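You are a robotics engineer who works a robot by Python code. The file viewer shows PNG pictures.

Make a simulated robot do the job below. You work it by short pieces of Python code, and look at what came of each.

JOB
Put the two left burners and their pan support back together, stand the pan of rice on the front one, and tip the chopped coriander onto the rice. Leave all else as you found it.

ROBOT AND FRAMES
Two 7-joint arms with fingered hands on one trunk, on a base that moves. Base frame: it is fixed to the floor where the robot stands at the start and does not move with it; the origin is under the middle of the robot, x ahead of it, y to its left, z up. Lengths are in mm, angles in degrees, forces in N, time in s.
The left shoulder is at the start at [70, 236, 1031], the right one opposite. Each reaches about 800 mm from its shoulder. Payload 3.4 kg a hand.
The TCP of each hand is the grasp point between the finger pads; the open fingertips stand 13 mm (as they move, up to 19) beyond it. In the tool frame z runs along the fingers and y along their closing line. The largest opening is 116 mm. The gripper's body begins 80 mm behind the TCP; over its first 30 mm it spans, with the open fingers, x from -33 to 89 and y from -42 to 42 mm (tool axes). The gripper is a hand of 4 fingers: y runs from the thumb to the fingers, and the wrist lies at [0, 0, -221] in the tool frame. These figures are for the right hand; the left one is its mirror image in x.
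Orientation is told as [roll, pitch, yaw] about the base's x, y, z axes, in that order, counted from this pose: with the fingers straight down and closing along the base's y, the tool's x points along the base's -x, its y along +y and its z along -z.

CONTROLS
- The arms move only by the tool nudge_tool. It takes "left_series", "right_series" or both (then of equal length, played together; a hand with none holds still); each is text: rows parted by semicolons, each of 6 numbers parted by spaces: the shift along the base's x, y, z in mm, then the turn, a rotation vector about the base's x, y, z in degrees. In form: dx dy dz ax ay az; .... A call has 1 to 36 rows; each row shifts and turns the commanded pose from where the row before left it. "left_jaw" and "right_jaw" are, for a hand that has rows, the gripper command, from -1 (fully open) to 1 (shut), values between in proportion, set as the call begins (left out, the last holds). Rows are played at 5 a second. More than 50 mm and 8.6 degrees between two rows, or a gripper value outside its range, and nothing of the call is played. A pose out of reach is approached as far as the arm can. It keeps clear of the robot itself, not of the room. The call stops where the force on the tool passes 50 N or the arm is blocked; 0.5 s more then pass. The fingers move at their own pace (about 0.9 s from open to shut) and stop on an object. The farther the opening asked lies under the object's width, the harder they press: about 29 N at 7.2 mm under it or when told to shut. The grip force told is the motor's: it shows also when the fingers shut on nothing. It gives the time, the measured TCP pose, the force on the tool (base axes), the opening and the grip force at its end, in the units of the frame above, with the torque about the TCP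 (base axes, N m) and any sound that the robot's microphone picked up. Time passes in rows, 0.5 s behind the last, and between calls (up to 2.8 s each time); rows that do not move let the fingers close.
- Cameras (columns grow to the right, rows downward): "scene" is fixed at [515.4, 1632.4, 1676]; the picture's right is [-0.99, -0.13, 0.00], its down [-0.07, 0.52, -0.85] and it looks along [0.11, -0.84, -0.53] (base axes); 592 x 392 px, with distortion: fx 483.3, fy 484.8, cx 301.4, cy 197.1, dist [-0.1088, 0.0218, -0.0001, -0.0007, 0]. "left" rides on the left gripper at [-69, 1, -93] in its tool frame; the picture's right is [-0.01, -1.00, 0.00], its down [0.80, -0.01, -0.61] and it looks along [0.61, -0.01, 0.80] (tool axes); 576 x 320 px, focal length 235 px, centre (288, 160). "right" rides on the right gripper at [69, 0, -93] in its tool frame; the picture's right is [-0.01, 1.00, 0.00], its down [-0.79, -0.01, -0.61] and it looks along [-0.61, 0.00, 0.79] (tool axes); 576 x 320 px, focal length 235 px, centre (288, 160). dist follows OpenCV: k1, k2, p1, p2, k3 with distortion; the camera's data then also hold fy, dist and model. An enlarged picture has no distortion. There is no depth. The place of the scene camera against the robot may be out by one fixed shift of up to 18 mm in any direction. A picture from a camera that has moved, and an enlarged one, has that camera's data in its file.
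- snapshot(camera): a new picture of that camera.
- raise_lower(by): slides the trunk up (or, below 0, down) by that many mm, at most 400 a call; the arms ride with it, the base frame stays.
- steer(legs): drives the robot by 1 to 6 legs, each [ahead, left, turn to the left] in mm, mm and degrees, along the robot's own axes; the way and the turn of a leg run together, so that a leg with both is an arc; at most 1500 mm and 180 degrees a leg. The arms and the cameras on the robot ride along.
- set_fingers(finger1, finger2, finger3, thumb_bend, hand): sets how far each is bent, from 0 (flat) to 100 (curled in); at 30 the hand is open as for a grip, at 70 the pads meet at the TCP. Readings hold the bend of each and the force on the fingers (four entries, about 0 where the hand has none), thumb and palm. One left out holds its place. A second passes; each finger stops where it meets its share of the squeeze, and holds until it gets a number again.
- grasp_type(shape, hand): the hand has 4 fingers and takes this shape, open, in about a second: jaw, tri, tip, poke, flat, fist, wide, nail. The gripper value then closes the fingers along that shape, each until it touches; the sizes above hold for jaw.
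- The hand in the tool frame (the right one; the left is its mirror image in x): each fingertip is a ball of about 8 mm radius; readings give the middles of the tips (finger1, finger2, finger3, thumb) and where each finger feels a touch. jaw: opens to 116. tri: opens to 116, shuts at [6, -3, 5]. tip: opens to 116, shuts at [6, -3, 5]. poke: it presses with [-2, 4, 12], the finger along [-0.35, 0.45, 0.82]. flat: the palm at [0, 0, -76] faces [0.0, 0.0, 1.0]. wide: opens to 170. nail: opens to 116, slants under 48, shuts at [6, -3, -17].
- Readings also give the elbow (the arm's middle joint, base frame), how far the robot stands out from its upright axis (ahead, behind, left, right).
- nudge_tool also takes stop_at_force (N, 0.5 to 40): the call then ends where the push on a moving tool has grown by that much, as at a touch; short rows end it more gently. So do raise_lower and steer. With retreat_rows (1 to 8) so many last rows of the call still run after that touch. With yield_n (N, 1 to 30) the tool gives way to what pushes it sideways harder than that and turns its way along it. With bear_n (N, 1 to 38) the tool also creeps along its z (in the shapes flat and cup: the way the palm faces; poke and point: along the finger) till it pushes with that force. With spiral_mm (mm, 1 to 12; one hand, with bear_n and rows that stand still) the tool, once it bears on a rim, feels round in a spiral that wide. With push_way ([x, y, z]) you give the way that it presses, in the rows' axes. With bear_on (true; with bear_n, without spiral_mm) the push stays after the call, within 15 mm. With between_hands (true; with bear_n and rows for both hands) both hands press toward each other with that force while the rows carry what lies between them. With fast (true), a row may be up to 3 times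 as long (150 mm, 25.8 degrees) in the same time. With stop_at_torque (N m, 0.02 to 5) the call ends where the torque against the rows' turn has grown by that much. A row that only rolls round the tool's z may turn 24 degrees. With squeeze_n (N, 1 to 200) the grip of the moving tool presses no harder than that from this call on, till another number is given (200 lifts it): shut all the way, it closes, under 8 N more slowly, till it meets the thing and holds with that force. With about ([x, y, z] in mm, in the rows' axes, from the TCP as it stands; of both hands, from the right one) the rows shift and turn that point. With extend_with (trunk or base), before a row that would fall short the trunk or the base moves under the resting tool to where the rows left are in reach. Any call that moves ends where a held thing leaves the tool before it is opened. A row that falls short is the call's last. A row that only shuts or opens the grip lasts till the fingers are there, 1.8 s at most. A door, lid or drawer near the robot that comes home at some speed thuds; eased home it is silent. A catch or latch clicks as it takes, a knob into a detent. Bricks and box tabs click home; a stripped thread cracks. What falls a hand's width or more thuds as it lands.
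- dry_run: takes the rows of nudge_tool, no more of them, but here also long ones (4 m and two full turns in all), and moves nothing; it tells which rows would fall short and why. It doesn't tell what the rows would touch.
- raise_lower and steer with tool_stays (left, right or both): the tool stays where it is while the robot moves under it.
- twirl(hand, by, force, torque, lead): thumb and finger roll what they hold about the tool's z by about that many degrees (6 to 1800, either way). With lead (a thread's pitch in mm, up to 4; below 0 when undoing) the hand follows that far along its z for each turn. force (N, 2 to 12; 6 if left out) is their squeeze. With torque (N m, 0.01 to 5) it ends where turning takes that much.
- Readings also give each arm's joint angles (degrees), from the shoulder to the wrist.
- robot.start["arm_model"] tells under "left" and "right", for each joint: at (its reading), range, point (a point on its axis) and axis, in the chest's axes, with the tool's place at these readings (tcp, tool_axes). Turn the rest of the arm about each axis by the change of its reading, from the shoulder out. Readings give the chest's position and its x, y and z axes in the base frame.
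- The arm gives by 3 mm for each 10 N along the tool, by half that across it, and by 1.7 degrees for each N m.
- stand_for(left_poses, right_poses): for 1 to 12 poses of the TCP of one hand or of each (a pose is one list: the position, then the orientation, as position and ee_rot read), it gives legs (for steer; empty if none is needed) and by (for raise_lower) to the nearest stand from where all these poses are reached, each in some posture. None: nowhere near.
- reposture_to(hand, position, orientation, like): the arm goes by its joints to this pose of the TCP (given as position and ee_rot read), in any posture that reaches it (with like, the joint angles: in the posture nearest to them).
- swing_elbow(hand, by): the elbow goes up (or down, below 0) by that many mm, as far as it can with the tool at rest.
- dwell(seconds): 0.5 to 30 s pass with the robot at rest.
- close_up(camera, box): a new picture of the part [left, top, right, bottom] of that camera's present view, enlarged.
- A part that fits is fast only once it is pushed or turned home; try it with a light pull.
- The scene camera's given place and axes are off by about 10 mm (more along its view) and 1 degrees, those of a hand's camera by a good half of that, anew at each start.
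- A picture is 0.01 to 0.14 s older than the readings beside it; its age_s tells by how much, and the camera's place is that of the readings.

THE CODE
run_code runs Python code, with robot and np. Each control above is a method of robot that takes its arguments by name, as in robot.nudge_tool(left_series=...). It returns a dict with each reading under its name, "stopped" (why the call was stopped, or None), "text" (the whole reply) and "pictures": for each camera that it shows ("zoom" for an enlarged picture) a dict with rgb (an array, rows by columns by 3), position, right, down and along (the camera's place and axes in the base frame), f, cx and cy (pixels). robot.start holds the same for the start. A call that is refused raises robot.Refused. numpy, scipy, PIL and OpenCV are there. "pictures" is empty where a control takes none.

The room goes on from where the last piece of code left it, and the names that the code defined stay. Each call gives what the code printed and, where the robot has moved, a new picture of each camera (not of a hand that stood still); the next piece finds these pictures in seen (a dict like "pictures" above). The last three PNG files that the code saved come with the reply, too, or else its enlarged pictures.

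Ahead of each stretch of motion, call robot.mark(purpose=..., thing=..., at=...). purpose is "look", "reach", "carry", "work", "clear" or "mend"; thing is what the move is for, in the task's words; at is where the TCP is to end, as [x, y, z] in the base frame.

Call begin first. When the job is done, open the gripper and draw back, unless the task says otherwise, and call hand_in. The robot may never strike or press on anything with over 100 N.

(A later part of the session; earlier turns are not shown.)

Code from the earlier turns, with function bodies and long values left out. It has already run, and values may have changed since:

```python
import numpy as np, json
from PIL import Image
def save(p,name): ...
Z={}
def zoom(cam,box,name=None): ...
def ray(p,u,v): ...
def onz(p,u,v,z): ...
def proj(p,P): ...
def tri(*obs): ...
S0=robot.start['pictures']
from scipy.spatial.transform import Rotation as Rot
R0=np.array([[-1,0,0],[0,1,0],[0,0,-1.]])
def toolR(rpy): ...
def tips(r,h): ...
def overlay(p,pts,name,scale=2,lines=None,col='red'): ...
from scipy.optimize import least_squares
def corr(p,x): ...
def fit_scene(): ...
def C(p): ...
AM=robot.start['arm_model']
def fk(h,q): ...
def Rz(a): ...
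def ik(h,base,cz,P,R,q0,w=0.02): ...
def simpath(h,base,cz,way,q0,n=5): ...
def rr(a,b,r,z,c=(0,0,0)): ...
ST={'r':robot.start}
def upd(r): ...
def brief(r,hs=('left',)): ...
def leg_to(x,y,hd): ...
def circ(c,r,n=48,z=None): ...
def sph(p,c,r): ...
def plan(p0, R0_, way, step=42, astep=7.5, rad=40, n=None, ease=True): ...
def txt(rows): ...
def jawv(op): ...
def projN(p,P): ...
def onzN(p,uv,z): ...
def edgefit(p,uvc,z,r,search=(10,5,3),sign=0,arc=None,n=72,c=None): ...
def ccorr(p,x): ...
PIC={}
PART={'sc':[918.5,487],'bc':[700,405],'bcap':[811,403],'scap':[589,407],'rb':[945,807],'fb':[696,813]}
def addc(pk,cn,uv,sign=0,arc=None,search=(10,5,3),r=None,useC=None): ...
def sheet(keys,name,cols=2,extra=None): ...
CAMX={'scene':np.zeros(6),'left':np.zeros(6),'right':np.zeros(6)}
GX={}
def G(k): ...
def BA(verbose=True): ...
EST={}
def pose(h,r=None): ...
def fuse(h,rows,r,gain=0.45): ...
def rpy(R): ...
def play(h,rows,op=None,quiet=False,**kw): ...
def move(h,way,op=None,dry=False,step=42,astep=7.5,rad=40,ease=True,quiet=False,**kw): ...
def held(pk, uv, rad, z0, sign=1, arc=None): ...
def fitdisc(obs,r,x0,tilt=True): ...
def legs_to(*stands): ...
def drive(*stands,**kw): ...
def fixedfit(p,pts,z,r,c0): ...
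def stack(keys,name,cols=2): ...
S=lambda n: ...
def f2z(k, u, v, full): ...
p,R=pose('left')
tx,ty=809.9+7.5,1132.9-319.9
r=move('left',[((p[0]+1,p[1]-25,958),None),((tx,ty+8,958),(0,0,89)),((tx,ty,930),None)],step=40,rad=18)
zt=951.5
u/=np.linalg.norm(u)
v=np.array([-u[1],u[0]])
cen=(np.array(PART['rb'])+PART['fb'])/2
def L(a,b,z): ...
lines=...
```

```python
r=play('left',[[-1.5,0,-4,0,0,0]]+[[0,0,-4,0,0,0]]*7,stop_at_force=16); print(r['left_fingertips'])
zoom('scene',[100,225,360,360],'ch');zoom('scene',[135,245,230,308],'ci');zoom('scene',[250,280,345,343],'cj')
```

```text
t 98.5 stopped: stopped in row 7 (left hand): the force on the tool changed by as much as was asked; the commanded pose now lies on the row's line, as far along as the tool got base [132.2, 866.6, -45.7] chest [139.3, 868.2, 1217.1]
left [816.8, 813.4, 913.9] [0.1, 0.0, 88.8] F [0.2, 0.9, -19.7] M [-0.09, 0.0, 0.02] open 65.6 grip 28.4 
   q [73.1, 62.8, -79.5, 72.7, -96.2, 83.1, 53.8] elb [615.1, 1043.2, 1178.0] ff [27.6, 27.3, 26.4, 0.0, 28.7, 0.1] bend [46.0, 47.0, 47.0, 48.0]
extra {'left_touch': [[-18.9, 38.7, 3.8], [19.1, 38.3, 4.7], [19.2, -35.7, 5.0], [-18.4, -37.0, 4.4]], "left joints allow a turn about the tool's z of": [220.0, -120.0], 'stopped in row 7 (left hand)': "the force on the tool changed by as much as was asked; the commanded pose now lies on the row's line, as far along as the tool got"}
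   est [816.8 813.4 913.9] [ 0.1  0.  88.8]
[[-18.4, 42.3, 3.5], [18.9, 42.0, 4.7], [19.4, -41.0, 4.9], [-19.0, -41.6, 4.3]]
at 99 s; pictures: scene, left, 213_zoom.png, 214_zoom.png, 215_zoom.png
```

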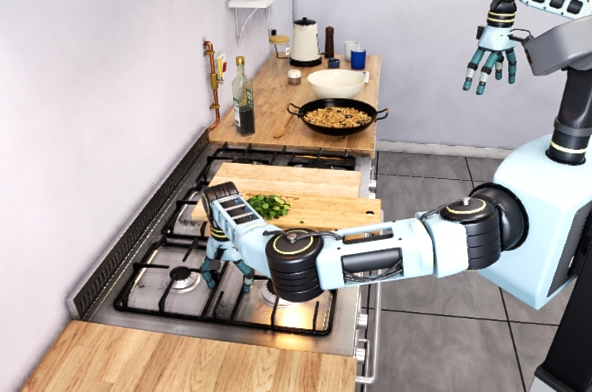

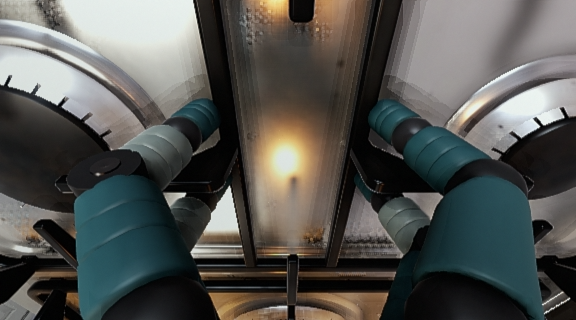

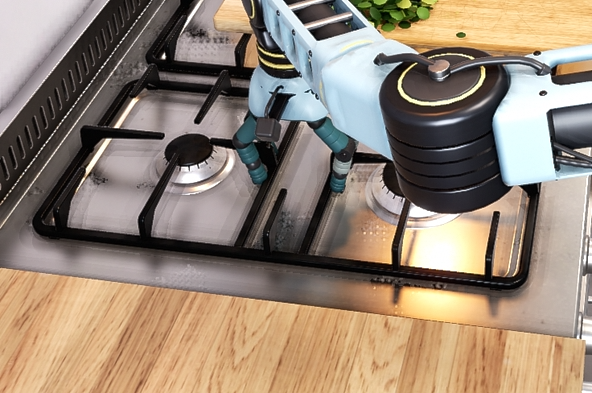

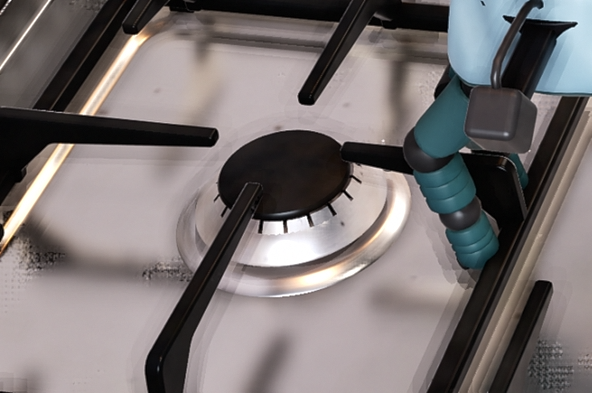

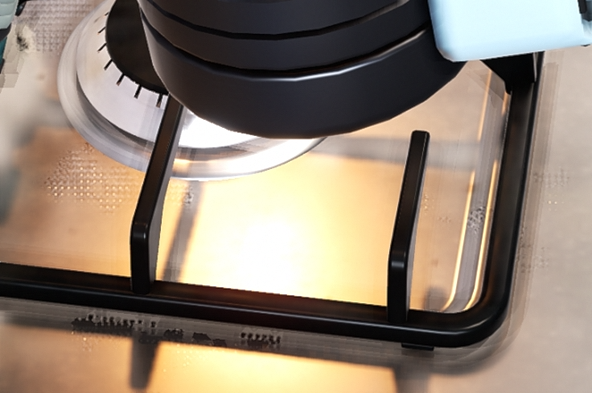

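```python
r=play('left',[[0,0,-2,0,0,0],[0,0,-2,0,0,0],[0,0,-1.5,0,0,0]])
def Rw(*seq):
    R=R0.copy()
    for ax,a in seq: R=Rot.from_euler(ax,a,degrees=True).as_matrix()@R
    return R
def simR(h,base,cz,way,q0,n=8):
    q=np.array(q0,float); Rb=Rz(base[2]); c=np.array([base[0],base[1],cz]); p,R,_=fk(h,q); p=c+Rb@p; R=Rb@R
    for P,R1 in way:
        rv=Rot.from_matrix(R1@R.T).as_rotvec(); e=0
        for t in np.linspace(0,1,n+1)[1:]:
            q,err,el=ik(h,base,cz,p+(np.array(P)-p)*t,Rot.from_rotvec(rv*t).as_matrix()@R,q); e=max(e,err)
        p=np.array(P,float);R=R1
        print('  ',P,'q',q,'err %.1f max %.1f'%(err,e),'elbow',el,'wrist',p-221*R[:,2])
    return q
B=(132,881,-45)
print('left'); simR('left',B,1217,[((822,809,1110),Rw(('z',90),('y',-10))),((822,809,990),Rw(('z',90),('y',-10))),((878,808,1085),Rw(('z',90),('y',-10))),((878,808,1000),Rw(('z',90),('y',-10)))],r['left_joint angles'])
for yw in (-90,90):
    print('right',yw); simR('right',B,1217,[((452,812,1110),Rw(('z',yw))),((452,812,990),Rw(('z',yw))),((508,815,1085),Rw(('z',yw))),((508,815,1000),Rw(('z',yw))),((420,700,1050),Rw(('z',yw),('y',-50))),((430,570,940),Rw(('z',yw),('y',-110))),((515,570,962),Rw(('z',yw),('y',-110))),((520,600,1070),Rw(('z',yw),('y',-110),('z',35))),((528,660,1290),Rw(('z',yw),('y',-55),('z',40)))],r['right_joint angles'])
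```

```text
t 99.3 stopped: None base [132.2, 866.5, -45.7] chest [136.9, 869.4, 1217.4]
left [816.7, 813.4, 913.5] [0.0, 0.1, 88.9] F [3.2, 0.4, -8.1] M [-0.04, 0.05, -0.04] open 65.6 grip 29.3 
   q [72.9, 62.5, -79.5, 72.2, -96.2, 82.9, 53.5] elb [616.8, 1043.8, 1176.4] ff [27.2, 26.8, 27.1, 0.0, 29.5, 0.1] bend [47.0, 47.0, 47.0, 48.0]
extra {'left_touch': [[-19.5, 38.2, 4.8], [18.6, 36.1, 5.1], [18.7, -36.1, 4.9], [-19.4, -36.2, 4.8]], "left joints allow a turn about the tool's z of": [220.0, -120.0]}
   est [816.7 813.4 913.5] [ 0.   0.1 88.9]
left
   (822, 809, 1110) q [ 114.2   61.3 -104.6   77.2  -89.    94.2   59.2] err 0.0 max 0.0 elbow [ 610.5 1054.1 1274.5] wrist [ 783.6  809.  1327.6]
   (822, 809, 990) q [ 95.3  64.7 -98.9  81.7 -96.   81.7  62.6] err 0.0 max 0.0 elbow [ 614.7 1062.1 1226. ] wrist [ 783.6  809.  1207.6]
   (878, 808, 1085) q [ 106.6   53.6 -102.    57.5  -90.    89.9   47.9] err 0.0 max 0.0 elbow [ 618.2 1013.9 1264.5] wrist [ 839.6  808.  1302.6]
   (878, 808, 1000) q [ 94.4  56.  -97.6  61.  -93.6  81.5  50.4] err 0.0 max 0.0 elbow [ 621.6 1020.8 1227.3] wrist [ 839.6  808.  1217.6]
right -90
   (452, 812, 1110) q [-66.  147.   88.3 131.3 109.6 -54.   53.3] err 163.2 max 163.2 elbow [  84.   415.7 1316.8] wrist [ 452.  812. 1331.]
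   (452, 812, 990) q [-66.  147.   71.2 135.9  96.6 -41.7  55.3] err 178.7 max 178.7 elbow [  85.   412.9 1308.8] wrist [ 452.  812. 1211.]
   (508, 815, 1085) q [-66.  147.   82.4 129.2 105.3 -46.5  50.4] err 195.9 max 195.9 elbow [  84.7  414.8 1314.1] wrist [ 508.  815. 1306.]
   (508, 815, 1000) q [-66.  147.   71.6 132.1  97.3 -38.9  51.9] err 208.6 max 208.6 elbow [  85.  413. 1309.] wrist [ 508.  815. 1221.]
   (420, 700, 1050) q [-66.  147.   68.7 144.   42.9 -48.   87.5] err 36.7 max 184.2 elbow [  84.9  412.5 1307.6] wrist [ 250.7  700.  1192.1]
   (430, 570, 940) q [-66.  147.   16.  129.8 -67.3 -65.7 154.1] err 119.0 max 119.0 elbow [  72.1  403.  1287.9] wrist [222.3 570.  864.4]
   (515, 570, 962) q [-66.  147.   28.5 124.5 -59.6 -53.6 154.3] err 133.9 max 133.9 elbow [  76.8  405.1 1291.3] wrist [307.3 570.  886.4]
   (520, 600, 1070) q [-66.  147.   36.6 119.7 -82.7 -50.1 172. ] err 81.7 max 124.2 elbow [  79.5  406.5 1294. ] wrist [349.9 480.9 994.4]
   (528, 660, 1290) q [-61.7 147.   89.9 102.8 -49.   40.7 162.6] err 30.3 max 57.7 elbow [  78.   421.8 1334.1] wrist [ 389.3  543.6 1416.8]
right 90
   (452, 812, 1110) q [ -66.   147.    88.3  131.3  109.6  -54.  -126.7] err 163.1 max 163.1 elbow [  84.   415.7 1316.8] wrist [ 452.  812. 1331.]
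   (452, 812, 990) q [ -66.   147.    71.2  136.    96.6  -41.7 -124.7] err 178.6 max 178.6 elbow [  85.   412.9 1308.8] wrist [ 452.  812. 1211.]
   (508, 815, 1085) q [ -66.   147.    82.4  129.2  105.3  -46.5 -129.6] err 195.8 max 195.8 elbow [  84.7  414.8 1314.1] wrist [ 508.  815. 1306.]
   (508, 815, 1000) q [ -66.   147.    71.6  132.1   97.3  -38.9 -128.1] err 208.6 max 208.6 elbow [  85.  413. 1309.] wrist [ 508.  815. 1221.]
   (420, 700, 1050) q [-66.  147.   68.6 144.   42.9 -48.  -92.5] err 36.7 max 184.2 elbow [  84.9  412.5 1307.6] wrist [ 250.7  700.  1192.1]
   (430, 570, 940) q [-66.  147.   16.  129.8 -67.4 -65.7 -25.9] err 119.1 max 119.1 elbow [  72.1  403.  1287.9] wrist [222.3 570.  864.4]
   (515, 570, 962) q [-66.  147.   28.5 124.5 -59.6 -53.6 -25.7] err 133.9 max 133.9 elbow [  76.8  405.1 1291.3] wrist [307.3 570.  886.4]
   (520, 600, 1070) q [-66.  147.   36.2 114.4 -94.  -50.4   7.3] err 76.2 max 124.3 elbow [  79.4  406.5 1293.9] wrist [349.9 480.9 994.4]
   (528, 660, 1290) q [ -36.5  147.    56.9  111.  -164.   -23.9  108. ] err 63.2 max 63.2 elbow [  33.5  460.8 1403.4] wrist [ 389.3  543.6 1416.8]
at 99 s; pictures: scene
```

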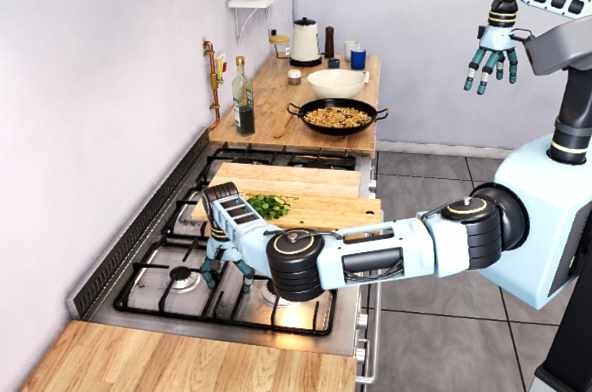

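```python
rng=np.random.default_rng(0)
def multi(h,base,cz,P,R,n=14,show=3,qref=None):
    lo,hi=np.array(AM[h]['range']).T; out=[]
    for i in range(n):
        q0=lo+(hi-lo)*(0.15+0.7*rng.random(7)); q,e,el=ik(h,base,cz,P,R,q0,w=0.0005)
        if e<1 and not any(np.abs(q-o[1]).max()<8 for o in out): out.append((np.min(np.minimum(q-lo,hi-q)),q,el))
    out.sort(key=lambda o:-o[0])
    for m,q,el in out[:show]: print('    margin %.0f'%m,q,'elbow',el, '' if qref is None else np.abs(q-qref).max())
    return out
for B in [(132,95,-45),(140,70,-35)]:
    print(B)
    for z in (990,1090):
        print(' left',z); multi('left',B,1217,(822,-77,z),Rw(('z',90),('y',-10)),n=6,show=1)
        for yw in (-90,90):
            print(' right',z,yw); multi('right',B,1217,(452,-74,z),Rw(('z',yw)),n=10,show=2,qref=np.array(r['right_joint angles']))
```

```text
(132, 95, -45)
 left 990
    margin 33 [ 93.2  44.6 -97.8  63.  -94.4  81.8  64.1] elbow [ 621.1  180.2 1225.7] 
 right 990 -90
    margin 20 [ 98.2  -3.  -97.9  92.5  98.1 -81.4  49.4] elbow [ 234.6 -283.7 1252.9] 149.15680769016163
    margin 20 [  98.3   -3.1  -98.    92.5  -81.8   81.3 -130.6] elbow [ 234.7 -283.6 1253.4] 225.50350549650017
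 right 990 90
    margin 20 [  97.4   -2.9  -97.2   92.6   97.3  -82.1 -130.5] elbow [ 234.6 -284.5 1249.4] 148.49439193475638
    margin 20 [ 99.4  -3.2 -98.8  92.6 -80.8  80.4  49.2] elbow [ 234.6 -282.7 1257.7] 224.50475495973808
 left 1090
    margin 26 [ 107.9   41.9 -105.1   59.4  -85.9   89.5   60.9] elbow [ 613.4  174.1 1278.7] 
 right 1090 -90
    margin 20 [114.1  -2.7 -94.6  89.4 114.4 -84.9  45. ] elbow [ 219.2 -270.3 1326.7] 145.9134856116042
    margin 20 [ 114.1   -2.7  -94.6   89.4  -65.6   84.9 -135. ] elbow [ 219.2 -270.1 1326.8] 209.29362602686388
 right 1090 90
    margin 20 [117.6  -3.  -97.7  89.5 -61.9  82.   43.6] elbow [ 215.6 -264.4 1340.3] 205.61312732638515
(140, 70, -35)
 left 990
    margin 34 [ 92.5  29.6 -97.6  53.8 -93.1  81.2  59.7] elbow [ 602.1  167.3 1224.9] 
 right 990 -90
    margin 29 [100.8   6.1 -99.9 104.   98.7 -79.   61.1] elbow [ 282.9 -322.  1264.9] 151.1522263247798
    margin 29 [ 101.5    6.  -100.4  104.   -80.8   78.4 -119. ] elbow [ 282.8 -321.2 1267.8] 224.45505103181824
 right 990 90
    margin 29 [ 102.2    5.9 -101.   104.1  -80.2   77.8   60.9] elbow [ 282.6 -320.5 1270.9] 223.85409683429492
 left 1090
    margin 27 [ 105.5   26.9 -103.9   49.4  -83.5   88.5   56.2] elbow [ 593.2  159.3 1279.4] 
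 right 1090 -90
    margin 30 [115.7   6.9 -95.4 101.  114.9 -83.4  56.4] elbow [ 262.9 -312.  1334.5] 146.72324672413282
 right 1090 90
    margin 30 [ 114.3    7.   -94.2  101.   113.7  -84.5 -123. ] elbow [ 264.6 -314.  1329. ] 145.52505038286563
    margin 29 [119.9   6.4 -99.  101.  -61.3  79.9  54.7] elbow [ 257.3 -305.3 1351. ] 204.98448159591624
at 99 s; pictures: none, as the robot has not moved
```

```python
robot.mark(purpose='clear',thing='pan support',at=[817,813,1120])
EST['left']=(np.array([816.7,813.4,910.5]),pose('left')[1])
p,R=pose('left'); rows=np.vstack([[[0,0,1,0,0,0],[0,0,2,0,0,0]],plan(p+[0,0,3],R,[((816.7,813.4,985),None),((812,805,1120),(0,0,84))],step=40)])
r=play('left',rows,op=92)
zoom('left',[0,0,576,320],'da');PIC['da']=('left','L24')
robot.mark(purpose='reach',thing='pan of rice',at=[822,-77,985])
r=drive((135,50,-35))
P4=dict(seen)
zoom('scene',[100,225,360,360],'db');PIC['db']=('scene',None)
```

```text
t 101.6 stopped: None base [132.2, 866.6, -45.7] chest [135.6, 870.0, 1215.8]
left [810.7, 804.7, 1118.8] [0.0, 0.0, 83.9] F [0.6, -0.3, -0.2] M [0.03, 0.01, 0.02] open 91.2 grip 0.0 
   q [93.7, 58.5, -71.4, 68.7, -96.4, 110.8, 48.7] elb [622.9, 1022.4, 1237.4] ff [0.0, 0.0, 0.1, 0.0, 0.0, 0.0] bend [38.0, 38.0, 38.0, 39.0]
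extra {"left joints allow a turn about the tool's z of": [220.0, -120.0]}
   est [ 811.4  804.9 1119.5] [ 0. -0. 84.]
t 106.1 stopped: None base [149.2, 58.0, -34.4] chest [149.9, 59.8, 1216.9]
left [825.7, 129.0, 1119.4] [-0.2, 0.1, 95.2] F [0.6, 0.5, 0.2] M [-0.05, 0.01, -0.01] open 91.2 grip 0.0 
   q [93.7, 58.5, -71.4, 68.8, -96.4, 110.8, 48.7] elb [596.1, 304.2, 1233.5] ff [0.1, 0.0, 0.0, 0.1, 0.0, 0.0] bend [38.0, 38.0, 38.0, 39.0]
right [326.4, -308.5, 1299.6] [0.0, 0.1, -34.2] F [0.2, 0.4, 0.5] M [0.01, 0.01, 0.01] open 116.0 grip 0.0 
   q [-12.9, 138.8, 51.4, 99.6, 143.7, -103.5, -44.8] elb [37.9, -348.6, 1429.4] ff [0.0, 0.0, 0.0, 0.0, 0.0, 0.1] bend [30.0, 30.0, 30.0, 30.0]
at 106 s; pictures: scene, right, left, 220_zoom.png, 222_zoom.png
```

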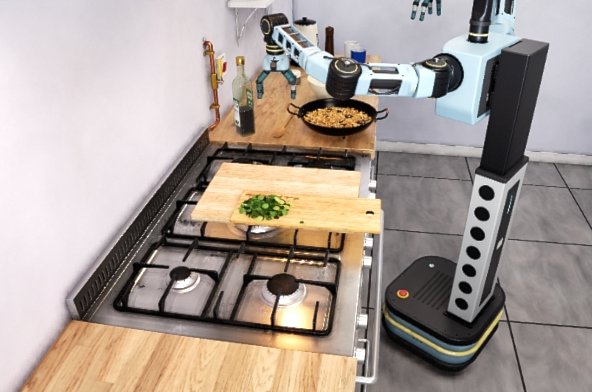

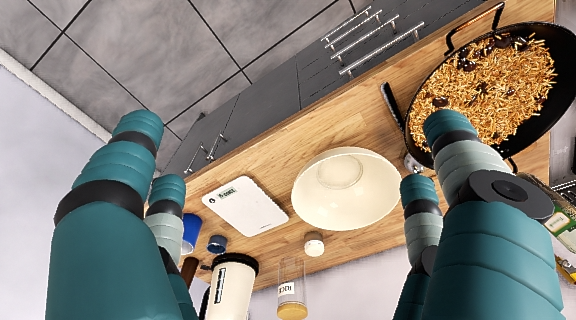

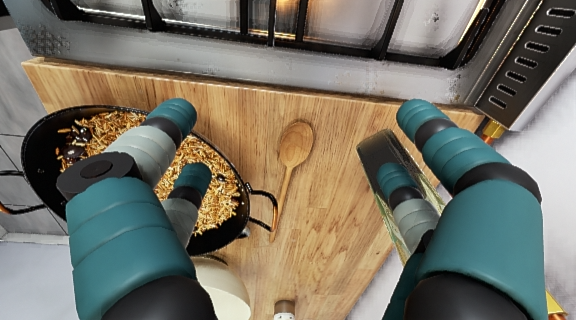

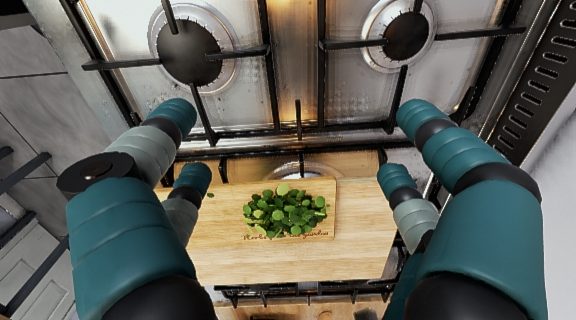

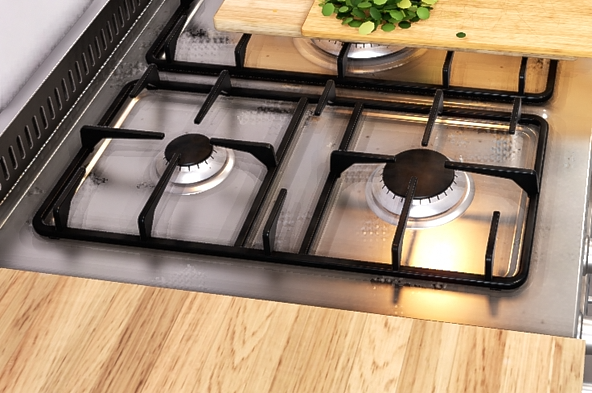

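```python
zoom('scene',[250,265,320,315],'ea');zoom('left',[215,175,305,245],'eb');zoom('right',[425,0,525,65],'ec');zoom('scene',[280,98,315,122],'ed');zoom('scene',[362,102,397,126],'ee');zoom('right',[370,20,576,200],'ef')
PIC['ea']=PIC['ed']=PIC['ee']=('scene',None);PIC['eb']=('left','L25');PIC['ec']=PIC['ef']=('right','R1')
overlay(G('ea'),[],'o1.png',lines=[circ(PART['fb']+[922.5],37.5),circ(PART['fb']+[907.3],48.7)])
def stack(keys,name,cols=2,hh=400):
    S=Image.new('RGB',(592*cols,hh*((len(keys)+cols-1)//cols)))
    for i,k in enumerate(keys): S.paste(Image.fromarray(Z[k]['rgb']),(592*(i%cols),hh*(i//cols)))
    S.save(name)
stack(['eb','ec','ed','ee'],'o2.png');save(Z['ef'],'o3.png')
```

```text
at 106 s; pictures: o1.png, o2.png, o3.png
```

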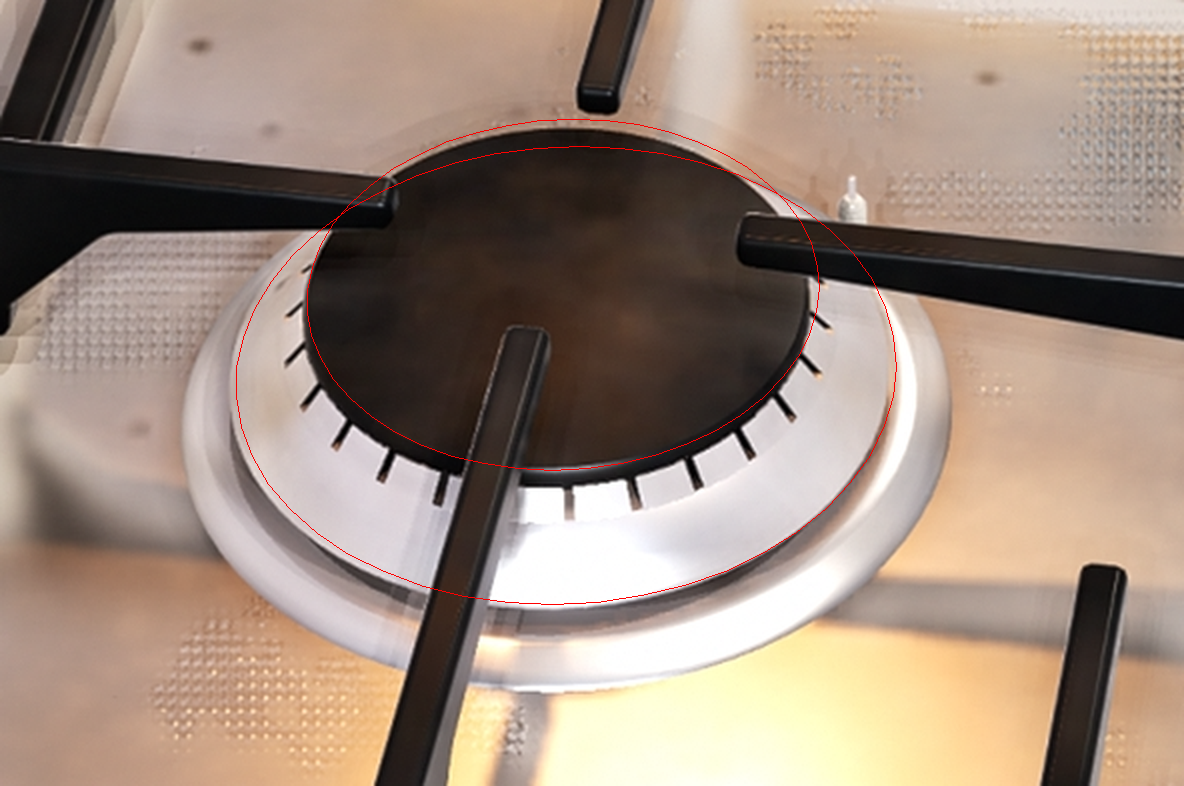

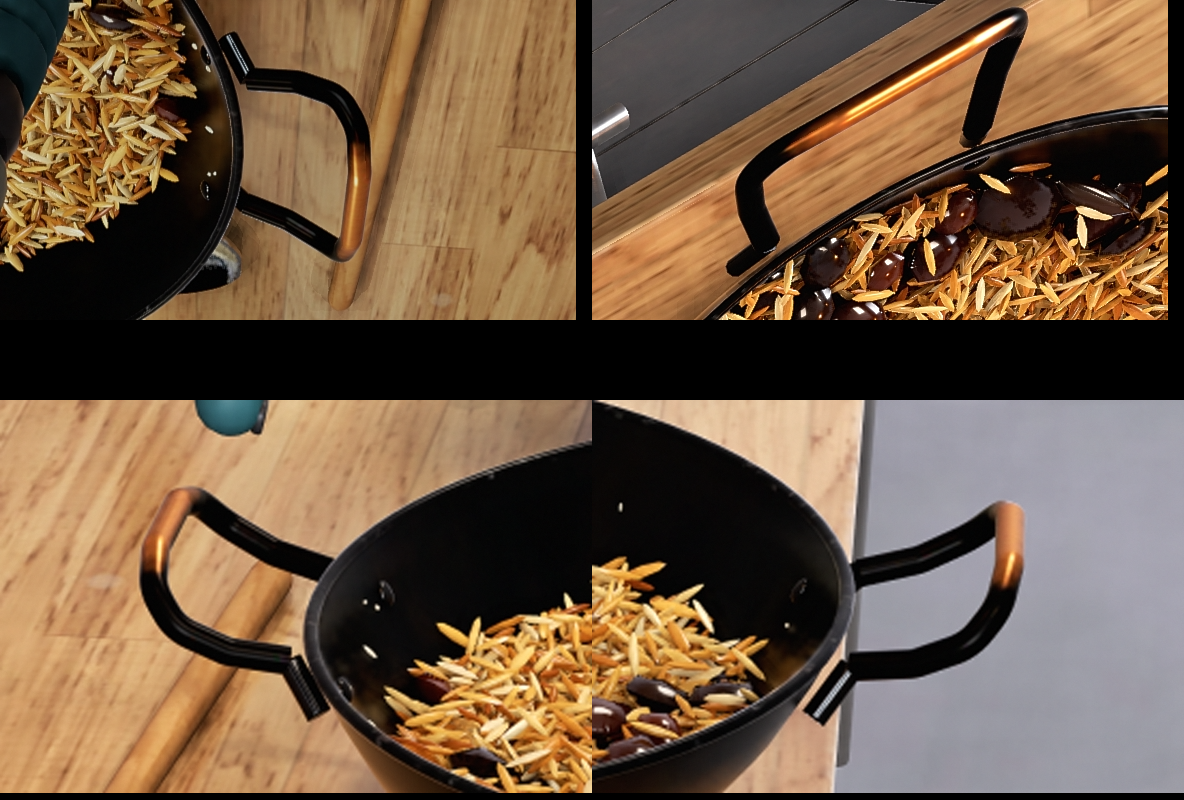

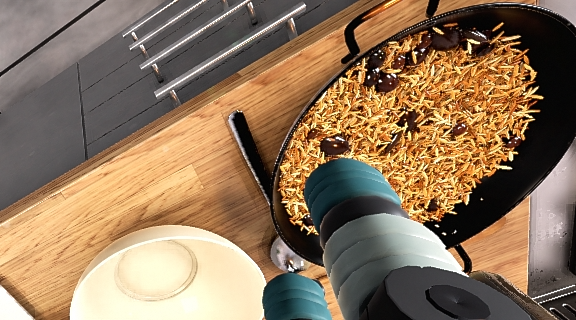

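```python
HOBS=[('ed',1,[(288,260),(225,251),(185,233),(160,205),(152,175),(158,140),(172,112),(187,98),(230,127),(270,152),(320,168)]),
('ee',-1,[(260,266),(330,263),(375,248),(405,215),(418,175),(418,140),(412,113),(370,142),(330,163),(268,174)]),
('eb',1,[(248,78),(295,81),(330,93),(352,120),(360,160),(354,210),(346,245),(310,232),(280,215),(243,202)]),
('ec',-1,[(173,243),(157,205),(160,175),(190,150),(260,113),(350,55),(405,25),(424,22),(405,70),(388,125)]),
('l1',-1,[(222,175),(205,210),(200,240),(215,262),(283,271),(335,270),(351,250),(355,210),(361,175)]),
('r1',1,[(261,268),(259,287),(270,298),(290,300),(312,297),(322,285),(321,270)]),('r1',-1,[(330,58),(335,39),(390,41),(440,43)])]
ROBS=[('ed',[(314,235),(345,162),(450,90),(590,45)]),('ee',[(254,200),(220,102),(120,42),(200,297)]),('eb',[(237,150),(222,75),(225,225),(165,298)]),('ec',[(570,112),(420,142),(280,205),(130,308)]),('l1',[(290,168),(170,125),(450,142),(560,98)]),('r1',[(160,195),(200,248),(290,265)])]
def panmodel(x):
    cx,cy,yaw,rr_,rz=x[:5]; Q=x[5:20].reshape(5,3); half=np.vstack([Q,Q[::-1]*[1,-1,1]]); Rm=Rz(yaw)
    return {s:(half*[s,s,1])@Rm.T+[cx,cy,0] for s in (1,-1)},circ([cx,cy,rz],rr_,180)
def dpoly(p,L,pts):
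    q=projN(p,L); a=q[:-1];b=q[1:]; out=[]; dep=np.mean((L-p['position'])@p['along'])
    for P in np.array(pts,float):
        t=np.clip(((P-a)*(b-a)).sum(1)/(((b-a)**2).sum(1)+1e-9),0,1); out.append(np.min(np.linalg.norm(a+t[:,None]*(b-a)-P,axis=1)))
    return np.array(out)*dep/p['f']
x0=np.r_[637,-75,-0.6,146,975, 145,35,968, 165,35,975, 178,35,986, 184,30,993, 186,20,995]
GK=['L25','R1','R0','L0']
for g in GK: GX.setdefault(g,np.zeros(6))
def fitpan(x0):
    base={g:GX[g].copy() for g in GK}; cr=CAMX['right'].copy()
    def res(x):
        for i,g in enumerate(GK): GX[g]=x[20+6*i:26+6*i]
        CAMX['right']=x[-6:]; H,Rim=panmodel(x); out=[]
        for k,s,pts in HOBS: out.append(dpoly(G(k),H[s],pts)/0.6)
        for k,pts in ROBS: out.append(dpoly(G(k),Rim,pts)/0.8)
        out+=[GX[g]/[1.3,1.3,1,.15,.15,.15] for g in GK]+[(x[-6:]-cr)/[3,3,3,.4,.4,.4],(x[5:20]-x0[5:20])/5]
        return np.concatenate(out)
    s=least_squares(res,np.concatenate([x0[:20]]+[base[g] for g in GK]+[cr]),loss='soft_l1'); res(s.x); print(s.cost,s.x[:5],'\n',s.x[5:20].reshape(5,3),CAMX['right'],{g:GX[g] for g in GK}); return s.x[:20]
PX=fitpan(x0); H,Rim=panmodel(PX); print('bars',H[1][4:6].mean(0),H[-1][4:6].mean(0))
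ims=[]
for k in ['eb','ec','ed','ee']:
    overlay(G(k),[],'tmp_%s.jpg'%k,scale=1,lines=[H[1],H[-1],Rim]); ims.append(Image.open('tmp_%s.jpg'%k))
S_=Image.new('RGB',(1184,730)); [S_.paste(im,(592*(i%2),330*(i//2))) for i,im in enumerate(ims)]; S_.save('o1.png')
print('wire dia',21*np.linalg.norm(H[1][4]-G('eb')['position'])/Z['eb']['f'],27*np.linalg.norm(H[1][4]-G('ed')['position'])/Z['ed']['f'])
print('bottle',onz(G('scene0') if False else ccorr(S0['scene'],CAMX['scene']),245,133,910),onz(ccorr(P4['left'],CAMX['left']),375,140,910))
```

```text
26.058719494169747 [637.7 -76.8  -1.2 146.4 979.3] 
 [[145.3  29.8 973. ]
 [164.5  34.3 976.4]
 [179.   35.8 984.3]
 [184.2  29.8 991.9]
 [185.8  18.8 996.7]] [-2.5 -5.8  5.1 -0.2 -0.1 -0.6] {'L25': array([-1. , -2. ,  0. ,  0.1, -0.1,  0.1]), 'R1': array([-0. ,  0. ,  0.4, -0. , -0.1, -0. ]), 'R0': array([-0.4, -0.4, -0.1, -0. ,  0. , -0. ]), 'L0': array([-0.2,  0.1,  0. , -0. , -0. ,  0. ])}
bars [823.4 -80.5 996.7] [451.9 -73.  996.7]
wire dia 6.623343565902789 6.962972218234499
bottle [979.9   0.1 910. ] [857.3 816.5 910. ]
at 106 s; pictures: o1.png
```

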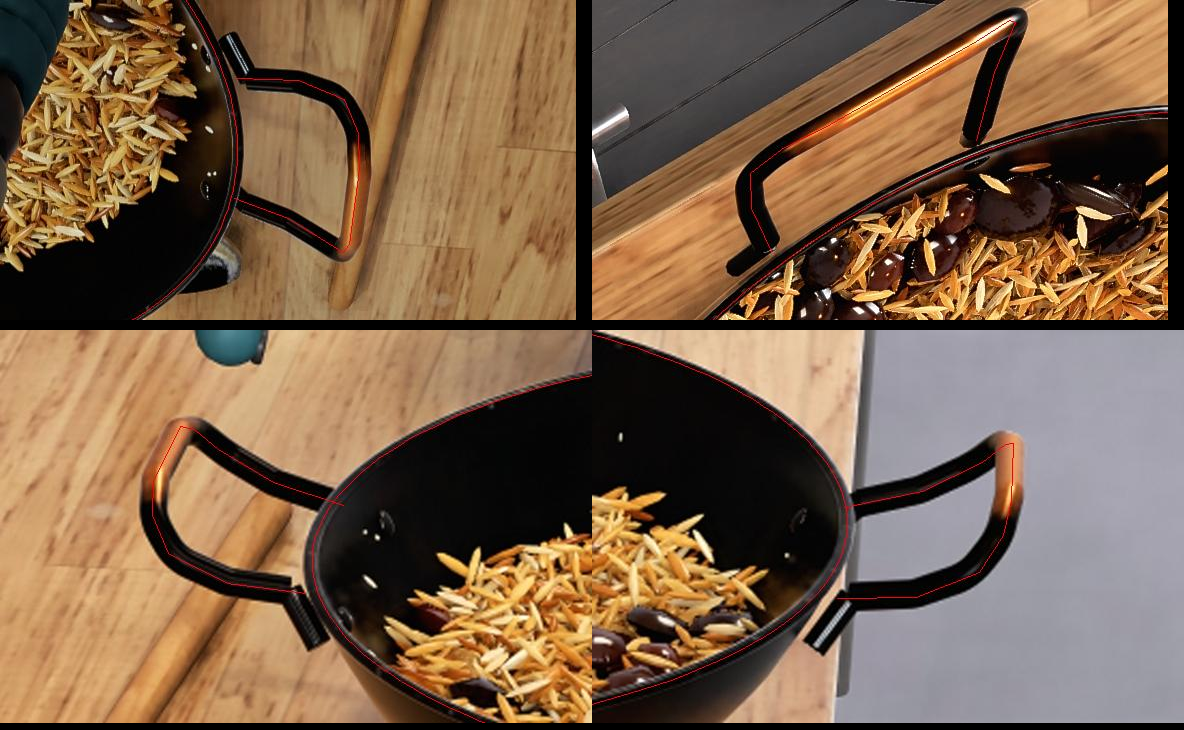

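```python
def jpath(h,base,cz,q0,q1):
    Rb=Rz(base[2]); c=np.array([base[0],base[1],cz]); P=[];W=[]
    for t in np.linspace(0,1,9):
        p,R,pts=fk(h,np.array(q0)+(np.array(q1)-q0)*t); P.append(c+Rb@p); W.append(c+Rb@pts[5])
    P=np.array(P); d=(P[-1]-P[0]); d/=np.linalg.norm(d); dev=np.linalg.norm((P-P[0])-np.outer((P-P[0])@d,d),axis=1).max()
    return dev,P
B=(149.2,58,-34.4); B2=(180,946,-34.4); q0=np.array(ST['r']['right_joint angles'])
for yw,qs in [(-91,[115.7,6.9,-95.4,101,114.9,-83.4,56.4]),(-91,[115.7,6.9,-95.4,101,-65,83.4,-124]),(89,[115.7,6.9,-95.4,101,114.9,-83.4,-124]),(89,[115.7,6.9,-95.4,101,-65,83.4,56])]:
    q,e,el=ik('right',B,1217,(452,-73,1110),Rw(('z',yw)),qs); dev,P=jpath('right',B,1217,q0,q); print(yw,q,e,'dev',dev,'zmin',P[:,2].min(),'xmax',P[:,0].max())
    simR('right',B2,1217,[((507,815,1000),Rw(('z',yw))),((470,790,1080),Rw(('z',yw),('y',-20))),((400,640,1020),Rw(('z',yw),('y',-70))),((440,570,940),Rw(('z',yw),('y',-110))),((518,570,962),Rw(('z',yw),('y',-110))),((520,600,1070),Rw(('z',yw),('y',-110),('z',35))),((528,660,1290),Rw(('z',yw),('y',-55),('z',40)))],q,n=6)
```

```text
-91 [118.2   6.7 -93.4 101.7 117.7 -84.7  59.5] 0.005376340556511225 dev 129.71273372065784 zmin 1109.9980864955483 xmax 455.45738192370936
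   (507, 815, 1000) q [ 103.4    2.8 -100.3   99.7  102.   -78.4   61.1] err 0.0 max 0.0 elbow [ 333.8  570.2 1276.5] wrist [ 507.  815. 1221.]
   (470, 790, 1080) q [114.9  20.3 -93.5 127.1  92.6 -74.1  75.2] err 0.0 max 0.0 elbow [ 265.6  516.6 1328.4] wrist [ 394.4  790.  1287.7]
   (400, 640, 1020) q [ 19.8  88.5 -71.5 144.  -72.4 -27.8 127.5] err 52.8 max 75.6 elbow [ -33.3  473.  1188.4] wrist [ 192.3  640.  1095.6]
   (440, 570, 940) q [  28.8   61.6  -91.7  104.2 -112.   -67.   157.2] err 0.0 max 26.2 elbow [  37.2  480.2 1081.2] wrist [232.3 570.  864.4]
   (518, 570, 962) q [  44.3   52.9  -99.4  100.4 -100.5  -62.7  153.9] err 0.0 max 0.0 elbow [  96.1  471.3 1080.1] wrist [310.3 570.  886.4]
   (520, 600, 1070) q [  98.4   48.1 -147.   111.6  -99.8  -69.9  172. ] err 40.6 max 40.6 elbow [ 156.3  439.5 1222.4] wrist [349.9 480.9 994.4]
   (528, 660, 1290) q [ 137.6   52.5 -109.6  108.2  -34.7   48.9  153.4] err 0.0 max 45.5 elbow [ 101.2  468.7 1350.1] wrist [ 389.3  543.6 1416.8]
-91 [ 119.6    6.6  -94.5  101.7  -61.1   83.6 -121.1] 0.004772389374868108 dev 256.4222582683704 zmin 1109.9986209440551 xmax 508.51345337119176
   (507, 815, 1000) q [ 104.5    2.6 -101.2   99.7  -77.    77.4 -119.1] err 0.0 max 0.0 elbow [ 333.4  571.7 1281.3] wrist [ 507.  815. 1221.]
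   (470, 790, 1080) q [ 116.    20.2  -94.3  127.1  -86.8   73.1 -104.8] err 0.0 max 0.0 elbow [ 264.2  518.  1332.9] wrist [ 394.4  790.  1287.7]
   (400, 640, 1020) q [ -46.4   56.9    0.7  144.  -159.4    5.4 -161.1] err 52.8 max 75.6 elbow [ -97.8  569.7 1093.7] wrist [ 192.3  640.  1095.6]
   (440, 570, 940) q [ -22.2   39.3  -23.3  104.2 -162.   -42.8 -172. ] err 0.1 max 26.2 elbow [ -36.4  606.4 1004.7] wrist [232.3 570.  864.4]
   (518, 570, 962) q [  -8.    32.7  -28.7  100.4 -162.3  -32.9 -172. ] err 0.1 max 0.1 elbow [ 20.9 601.5 978.6] wrist [310.3 570.  886.4]
   (520, 600, 1070) q [  51.2   62.2  -84.2  103.5 -145.5  -48.8 -149.5] err 0.0 max 0.0 elbow [  75.   452.4 1124.1] wrist [349.9 480.9 994.4]
   (528, 660, 1290) q [ 163.8   33.7 -147.   106.1 -164.   -44.   -65.8] err 20.4 max 20.4 elbow [  99.   545.2 1437.8] wrist [ 389.3  543.6 1416.8]
89 [ 117.6    6.7  -92.8  101.8  117.1  -85.2 -120.2] 0.00601897156114208 dev 130.85049591824838 zmin 1109.9978639082012 xmax 455.6418283463704
   (507, 815, 1000) q [ 102.6    3.   -99.7   99.7  101.2  -79.2 -118.8] err 0.0 max 0.0 elbow [ 334.   569.2 1273.1] wrist [ 507.  815. 1221.]
   (470, 790, 1080) q [ 114.6   20.3  -93.3  127.2   92.4  -74.3 -104.8] err 0.0 max 0.0 elbow [ 265.9  516.2 1327.3] wrist [ 394.4  790.  1287.7]
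   (400, 640, 1020) q [ 20.2  88.5 -71.9 144.  -72.4 -27.8 -52.5] err 52.7 max 75.5 elbow [ -33.2  473.  1188.4] wrist [ 192.3  640.  1095.6]
   (440, 570, 940) q [  18.7   61.2  -79.5  104.1 -116.8  -63.   -20.7] err 0.0 max 26.1 elbow [  22.2  491.5 1071.1] wrist [232.3 570.  864.4]
   (518, 570, 962) q [  30.9   53.   -82.7  100.4 -108.5  -55.6  -23.9] err 0.0 max 0.0 elbow [  72.6  487.  1058.8] wrist [310.3 570.  886.4]
   (520, 600, 1070) q [  69.2   61.4 -106.1  103.5 -133.8  -53.9   22.9] err 0.0 max 0.0 elbow [  93.5  441.8 1155.2] wrist [349.9 480.9 994.4]
   (528, 660, 1290) q [ 163.8   33.7 -147.   106.2 -164.   -44.   114.1] err 20.4 max 20.4 elbow [  99.   545.1 1437.7] wrist [ 389.3  543.6 1416.8]
89 [120.5   6.5 -95.2 101.8 -60.3  82.9  58.5] 0.004023212289443453 dev 258.76273210717596 zmin 1109.9989127578656 xmax 509.1730891475997
   (507, 815, 1000) q [ 105.8    2.3 -102.2   99.7  -75.9   76.3   60.6] err 0.0 max 0.0 elbow [ 332.8  573.4 1286.6] wrist [ 507.  815. 1221.]
   (470, 790, 1080) q [116.5  20.2 -94.6 127.2 -86.6  72.7  75.2] err 0.0 max 0.0 elbow [ 263.6  518.5 1334.5] wrist [ 394.4  790.  1287.7]
   (400, 640, 1020) q [ -46.3   54.1    1.2  144.  -139.8    6.8   -2.1] err 52.7 max 75.6 elbow [-100.   580.3 1086. ] wrist [ 192.3  640.  1095.6]
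   (440, 570, 940) q [  -1.1   56.9  -54.9  104.1 -128.9  -54.6  -14.4] err 0.0 max 26.1 elbow [  -6.7  523.3 1048.1] wrist [232.3 570.  864.4]
   (518, 570, 962) q [  25.    52.3  -75.4  100.4 -112.4  -52.5  -22.5] err 0.0 max 0.0 elbow [  63.2  495.7 1049.3] wrist [310.3 570.  886.4]
   (520, 600, 1070) q [  68.8   61.4 -105.6  103.5 -134.   -53.8   23. ] err 0.0 max 0.0 elbow [  93.1  442.  1154.5] wrist [349.9 480.9 994.4]
   (528, 660, 1290) q [ 163.8   33.7 -147.   106.2 -164.   -44.   114.1] err 20.4 max 20.4 elbow [  99.   545.1 1437.7] wrist [ 389.3  543.6 1416.8]
at 106 s; pictures: none, as the robot has not moved
```

```python
robot.mark(purpose='reach',thing='pan of rice (near handle)',at=[452,-73,993])
r=upd(robot.reposture_to(hand='right',position=[452,-73,1095],orientation=[0,0,88.8],like=[115,6.7,-93,102,115,-84,-120])); EST.clear(); brief(r,('left','right'))
zoom('right',[170,0,410,160],'fa');PIC['fa']=('right','R2')
overlay(G('fa'),[],'o1.png',lines=[H[1],H[-1],Rim]+[sph(G('fa'),t,8) for t in tips(r,'right')])
```

```text
Traceback (most recent call last):
  File "code78", line 2, in <module>
    r=upd(robot.reposture_to(hand='right',position=[452,-73,1095],orientation=[0,0,88.8],like=[115,6.7,-93,102,115,-84,-120])); EST.clear(); brief(r,('left','right'))
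          ~~~~~~~~~~~~~~~~~~^^^^^^^^^^^^^^^^^^^^^^^^^^^^^^^^^^^^^^^^^^^^^^^^^^^^^^^^^^^^^^^^^^^^^^^^^^^^^^^^^^^^^^^^^^^^^^^^^
Refused: it found no way there; nothing moved
at 106 s; pictures: scene
```

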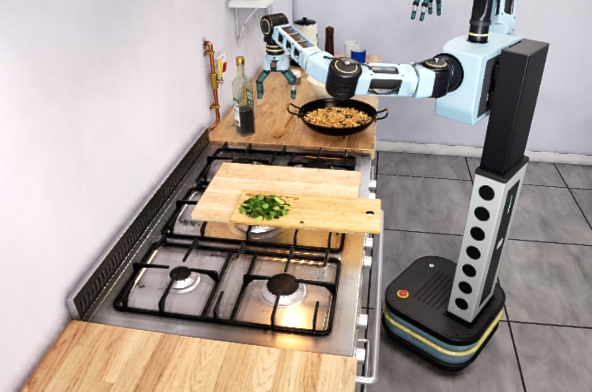

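```python
q,e,el=ik('right',B,1217,(452,-73,1095),Rw(('z',88.8)),[115,6.7,-93,102,115,-84,-120])
Rb=Rz(B[2]); c=np.array([B[0],B[1],1217])
for t in np.linspace(0,1,9):
    qq=q0+(q-q0)*t; p,R,pts=fk('right',qq); print(round(t,2),'tcp',c+Rb@p,'rob',p,'z axis',np.round(R[:,2],2),'elbow rob',pts[3],'wrist rob',pts[5])
EST.clear()
move('right',[((452,-73,1095),(0,0,88.8))],dry=True)
move('right',[((452,-73,1095),(0,0,-91))],dry=True)
move('right',[((420,-280,1130),(0,0,0)),((452,-73,1095),(0,0,88.8))],dry=True)
```

```text
0.0 tcp [ 322.5 -309.2 1301.4] rob [ 350.5 -205.1   84.4] z axis [ 0.  0. -1.] elbow rob [ 133.8 -398.7  211.6] wrist rob [ 349.6 -205.1  305.9]
0.12 tcp [ 275.8 -391.  1306.4] rob [ 358.2 -299.    89.4] z axis [ 0.1  0.2 -1. ] elbow rob [  82.4 -458.3  161. ] wrist rob [ 328.6 -348.3  303.3]
0.25 tcp [ 254.5 -436.8 1274.2] rob [ 366.4 -348.8   57.2] z axis [ 0.2  0.5 -0.9] elbow rob [  66.7 -496.6   86.6] wrist rob [ 320.2 -449.2  249.2]
0.38 tcp [ 282.7 -439.8 1230.8] rob [ 391.3 -335.3   13.8] z axis [ 0.2  0.7 -0.7] elbow rob [  93.8 -509.    13. ] wrist rob [ 349.6 -479.9  176.3]
0.5 tcp [ 348.6 -394.4 1204.1] rob [ 420.1 -260.7  -12.9] z axis [ 0.1  0.8 -0.6] elbow rob [ 155.4 -493.7  -35.3] wrist rob [ 405.8 -431.7  127.1]
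0.62 tcp [ 416.  -304.5 1198.4] rob [ 424.9 -148.4  -18.6] z axis [-0.1  0.8 -0.6] elbow rob [ 230.4 -452.8  -43. ] wrist rob [ 450.2 -318.9  120.4]
0.75 tcp [ 453.5 -192.6 1190.8] rob [392.6 -34.9 -26.2] z axis [-0.2  0.6 -0.7] elbow rob [ 293.6 -391.7   -9.6] wrist rob [ 446.8 -173.3  138. ]
0.88 tcp [ 457.3  -99.8 1155.5] rob [343.4  43.8 -61.5] z axis [-0.2  0.3 -0.9] elbow rob [ 325.  -317.7   51.2] wrist rob [392.  -34.  140.1]
1.0 tcp [ 450.5  -69.  1095. ] rob [ 320.4   65.5 -122. ] z axis [ 0.  0. -1.] elbow rob [ 316.2 -238.9  117.7] wrist rob [320.3  65.4  99.5]
18 right hand would fall short: row 10, 11, 12, 13, 14, 15, 16, 17, 18 (row 10: joint 2 at its end (1 is at the shoulder); short by 22.0 mm and 8.0 degrees; another posture of the arm reaches the last pose; with extend_with the robot looks for a place from which the rows are in reach)
right fingertips at the last pose, as now bent (base frame): [[384.0, -91.0, 1091.0], [385.0, -53.0, 1091.0], [517.0, -56.0, 1091.0], [516.0, -94.0, 1091.0]]
10 right hand would fall short: row 5, 6, 7, 8, 9, 10 (row 5: joint 2 at its end (1 is at the shoulder); short by 7.0 mm and 1.0 degrees; another posture of the arm reaches the last pose; with extend_with the robot looks for a place from which the rows are in reach)
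right fingertips at the last pose, as now bent (base frame): [[516.0, -56.0, 1090.0], [516.0, -94.0, 1091.0], [384.0, -92.0, 1090.0], [384.0, -54.0, 1090.0]]
18 right hand would fall short: row 10, 11, 12, 13, 14, 15, 16, 17, 18 (row 10: joint 1, 2 at its end (1 is at the shoulder); short by 20.0 mm and 7.0 degrees; another posture of the arm reaches the last pose; with extend_with the robot looks for a place from which the rows are in reach)
right fingertips at the last pose, as now bent (base frame): [[384.0, -91.0, 1091.0], [385.0, -54.0, 1091.0], [517.0, -56.0, 1091.0], [516.0, -94.0, 1091.0]]
at 106 s; pictures: scene
```

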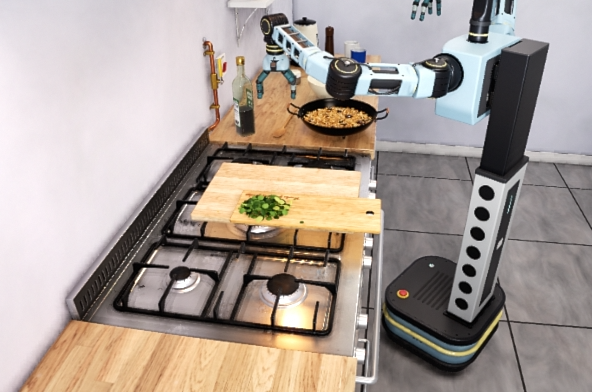

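```python
def devs(q1):
    P=np.array([c+Rb@fk('right',q0+(q1-q0)*t)[0] for t in np.linspace(0,1,17)]); Ln=np.linspace(P[0],P[-1],17)
    d=P[-1]-P[0]; t=np.clip((P-P[0])@d/(d@d),0,1)
    return np.linalg.norm(P-Ln,axis=1).max(),np.linalg.norm(P-(P[0]+np.outer(t,d)),axis=1).max(),P[:,2].min()
for P in [(452,-73,1095),(452,-130,1120),(440,-200,1130),(420,-270,1150),(400,-330,1150)]:
    for qs in ([115,6.7,-93,102,115,-84,-120],[85,10,-60,102,85,-110,-120]):
        q,e,el=ik('right',B,1217,P,Rw(('z',88.8)),qs); print(P,q,round(e,1),np.round(devs(q)))
```

```text
(452, -73, 1095) [ 115.5    6.7  -93.4  102.8  114.9  -84.3 -119.1] 0.0 [ 238.  156. 1095.]
(452, -73, 1095) [ 102.8    6.3  -83.   102.8  104.4  -95.2 -115.2] 0.0 [ 251.  174. 1095.]
(452, -130, 1120) [ 117.4   16.   -93.7  103.9  116.6  -87.7 -126.7] 0.0 [ 224.  156. 1120.]
(452, -130, 1120) [ 105.6   15.6  -82.6  103.9  107.6  -97.3 -122.8] 0.0 [ 236.  171. 1120.]
(440, -200, 1130) [ 118.2   27.7  -95.5  106.8  116.2  -90.5 -135.3] 0.0 [ 208.  162. 1130.]
(440, -200, 1130) [ 106.6   27.6  -83.3  106.8  108.6  -99.2 -131.7] 0.0 [ 218.  174. 1130.]
(420, -270, 1150) [ 120.6   38.8  -97.   107.   116.4  -95.  -145.3] 0.0 [ 196.  171. 1150.]
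(420, -270, 1150) [ 109.5   38.9  -84.5  107.   110.3 -102.2 -142.2] 0.0 [ 203.  180. 1150.]
(400, -330, 1150) [ 120.8   47.7  -98.9  106.6  113.9  -97.7 -154.3] 0.0 [ 189.  183. 1150.]
(400, -330, 1150) [ 109.5   48.   -85.5  106.6  108.6 -104.2 -151.7] 0.0 [ 193.  189. 1150.]
at 106 s; pictures: none, as the robot has not moved
```

```python
done=False
for P,yw in [((452,-73,1150),88.8),((452,-130,1150),88.8),((440,-200,1150),70),((420,-270,1160),50),((400,-330,1170),30),((370,-380,1200),10)]:
    q,e,el=ik('right',B,1217,P,Rw(('z',yw)),[118,20,-95,103,116,-88,-120])
    try:
        r=upd(robot.reposture_to(hand='right',position=list(P),orientation=[0,0,yw],like=[float(round(x,1)) for x in q])); done=True; print('went',P,q); break
    except robot.Refused as ex: print(P,np.round(devs(q)),ex)
if done: EST.clear(); brief(r,('left','right'))
```

```text
(452, -73, 1150) [ 239.  151. 1150.] it found no way there; nothing moved
(452, -130, 1150) [ 225.  154. 1150.] it found no way there; nothing moved
(440, -200, 1150) [ 207.  158. 1150.] it found no way there; nothing moved
went (420, -270, 1160) [ 126.1   37.8 -101.8  105.9  120.1  -93.1 -108.5]
t 111.3 stopped: None base [149.2, 58.0, -34.4] chest [150.7, 58.3, 1216.6]
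left [827.7, 127.7, 1119.0] [-0.2, 0.1, 95.2] F [-0.4, -0.7, -1.0] M [0.02, 0.0, 0.0] open 91.2 grip 0.0 
   q [93.5, 58.5, -71.0, 68.8, -96.6, 111.0, 48.7] elb [599.2, 305.2, 1237.6] ff [0.1, 0.0, 0.0, 0.1, 0.0, 0.0] bend [38.0, 38.0, 38.0, 39.0]
right [420.1, -270.7, 1159.9] [-0.1, 0.1, 49.7] F [0.1, -0.2, 0.0] M [-0.02, -0.02, 0.01] open 116.0 grip 0.1 
   q [121.8, 39.2, -96.4, 106.1, 117.2, -96.4, -106.9] elb [151.3, -409.6, 1335.4] ff [0.1, 0.0, 0.1, 0.0, 0.1, 0.0] bend [30.0, 30.0, 30.0, 30.0]
at 111 s; pictures: scene, right
```

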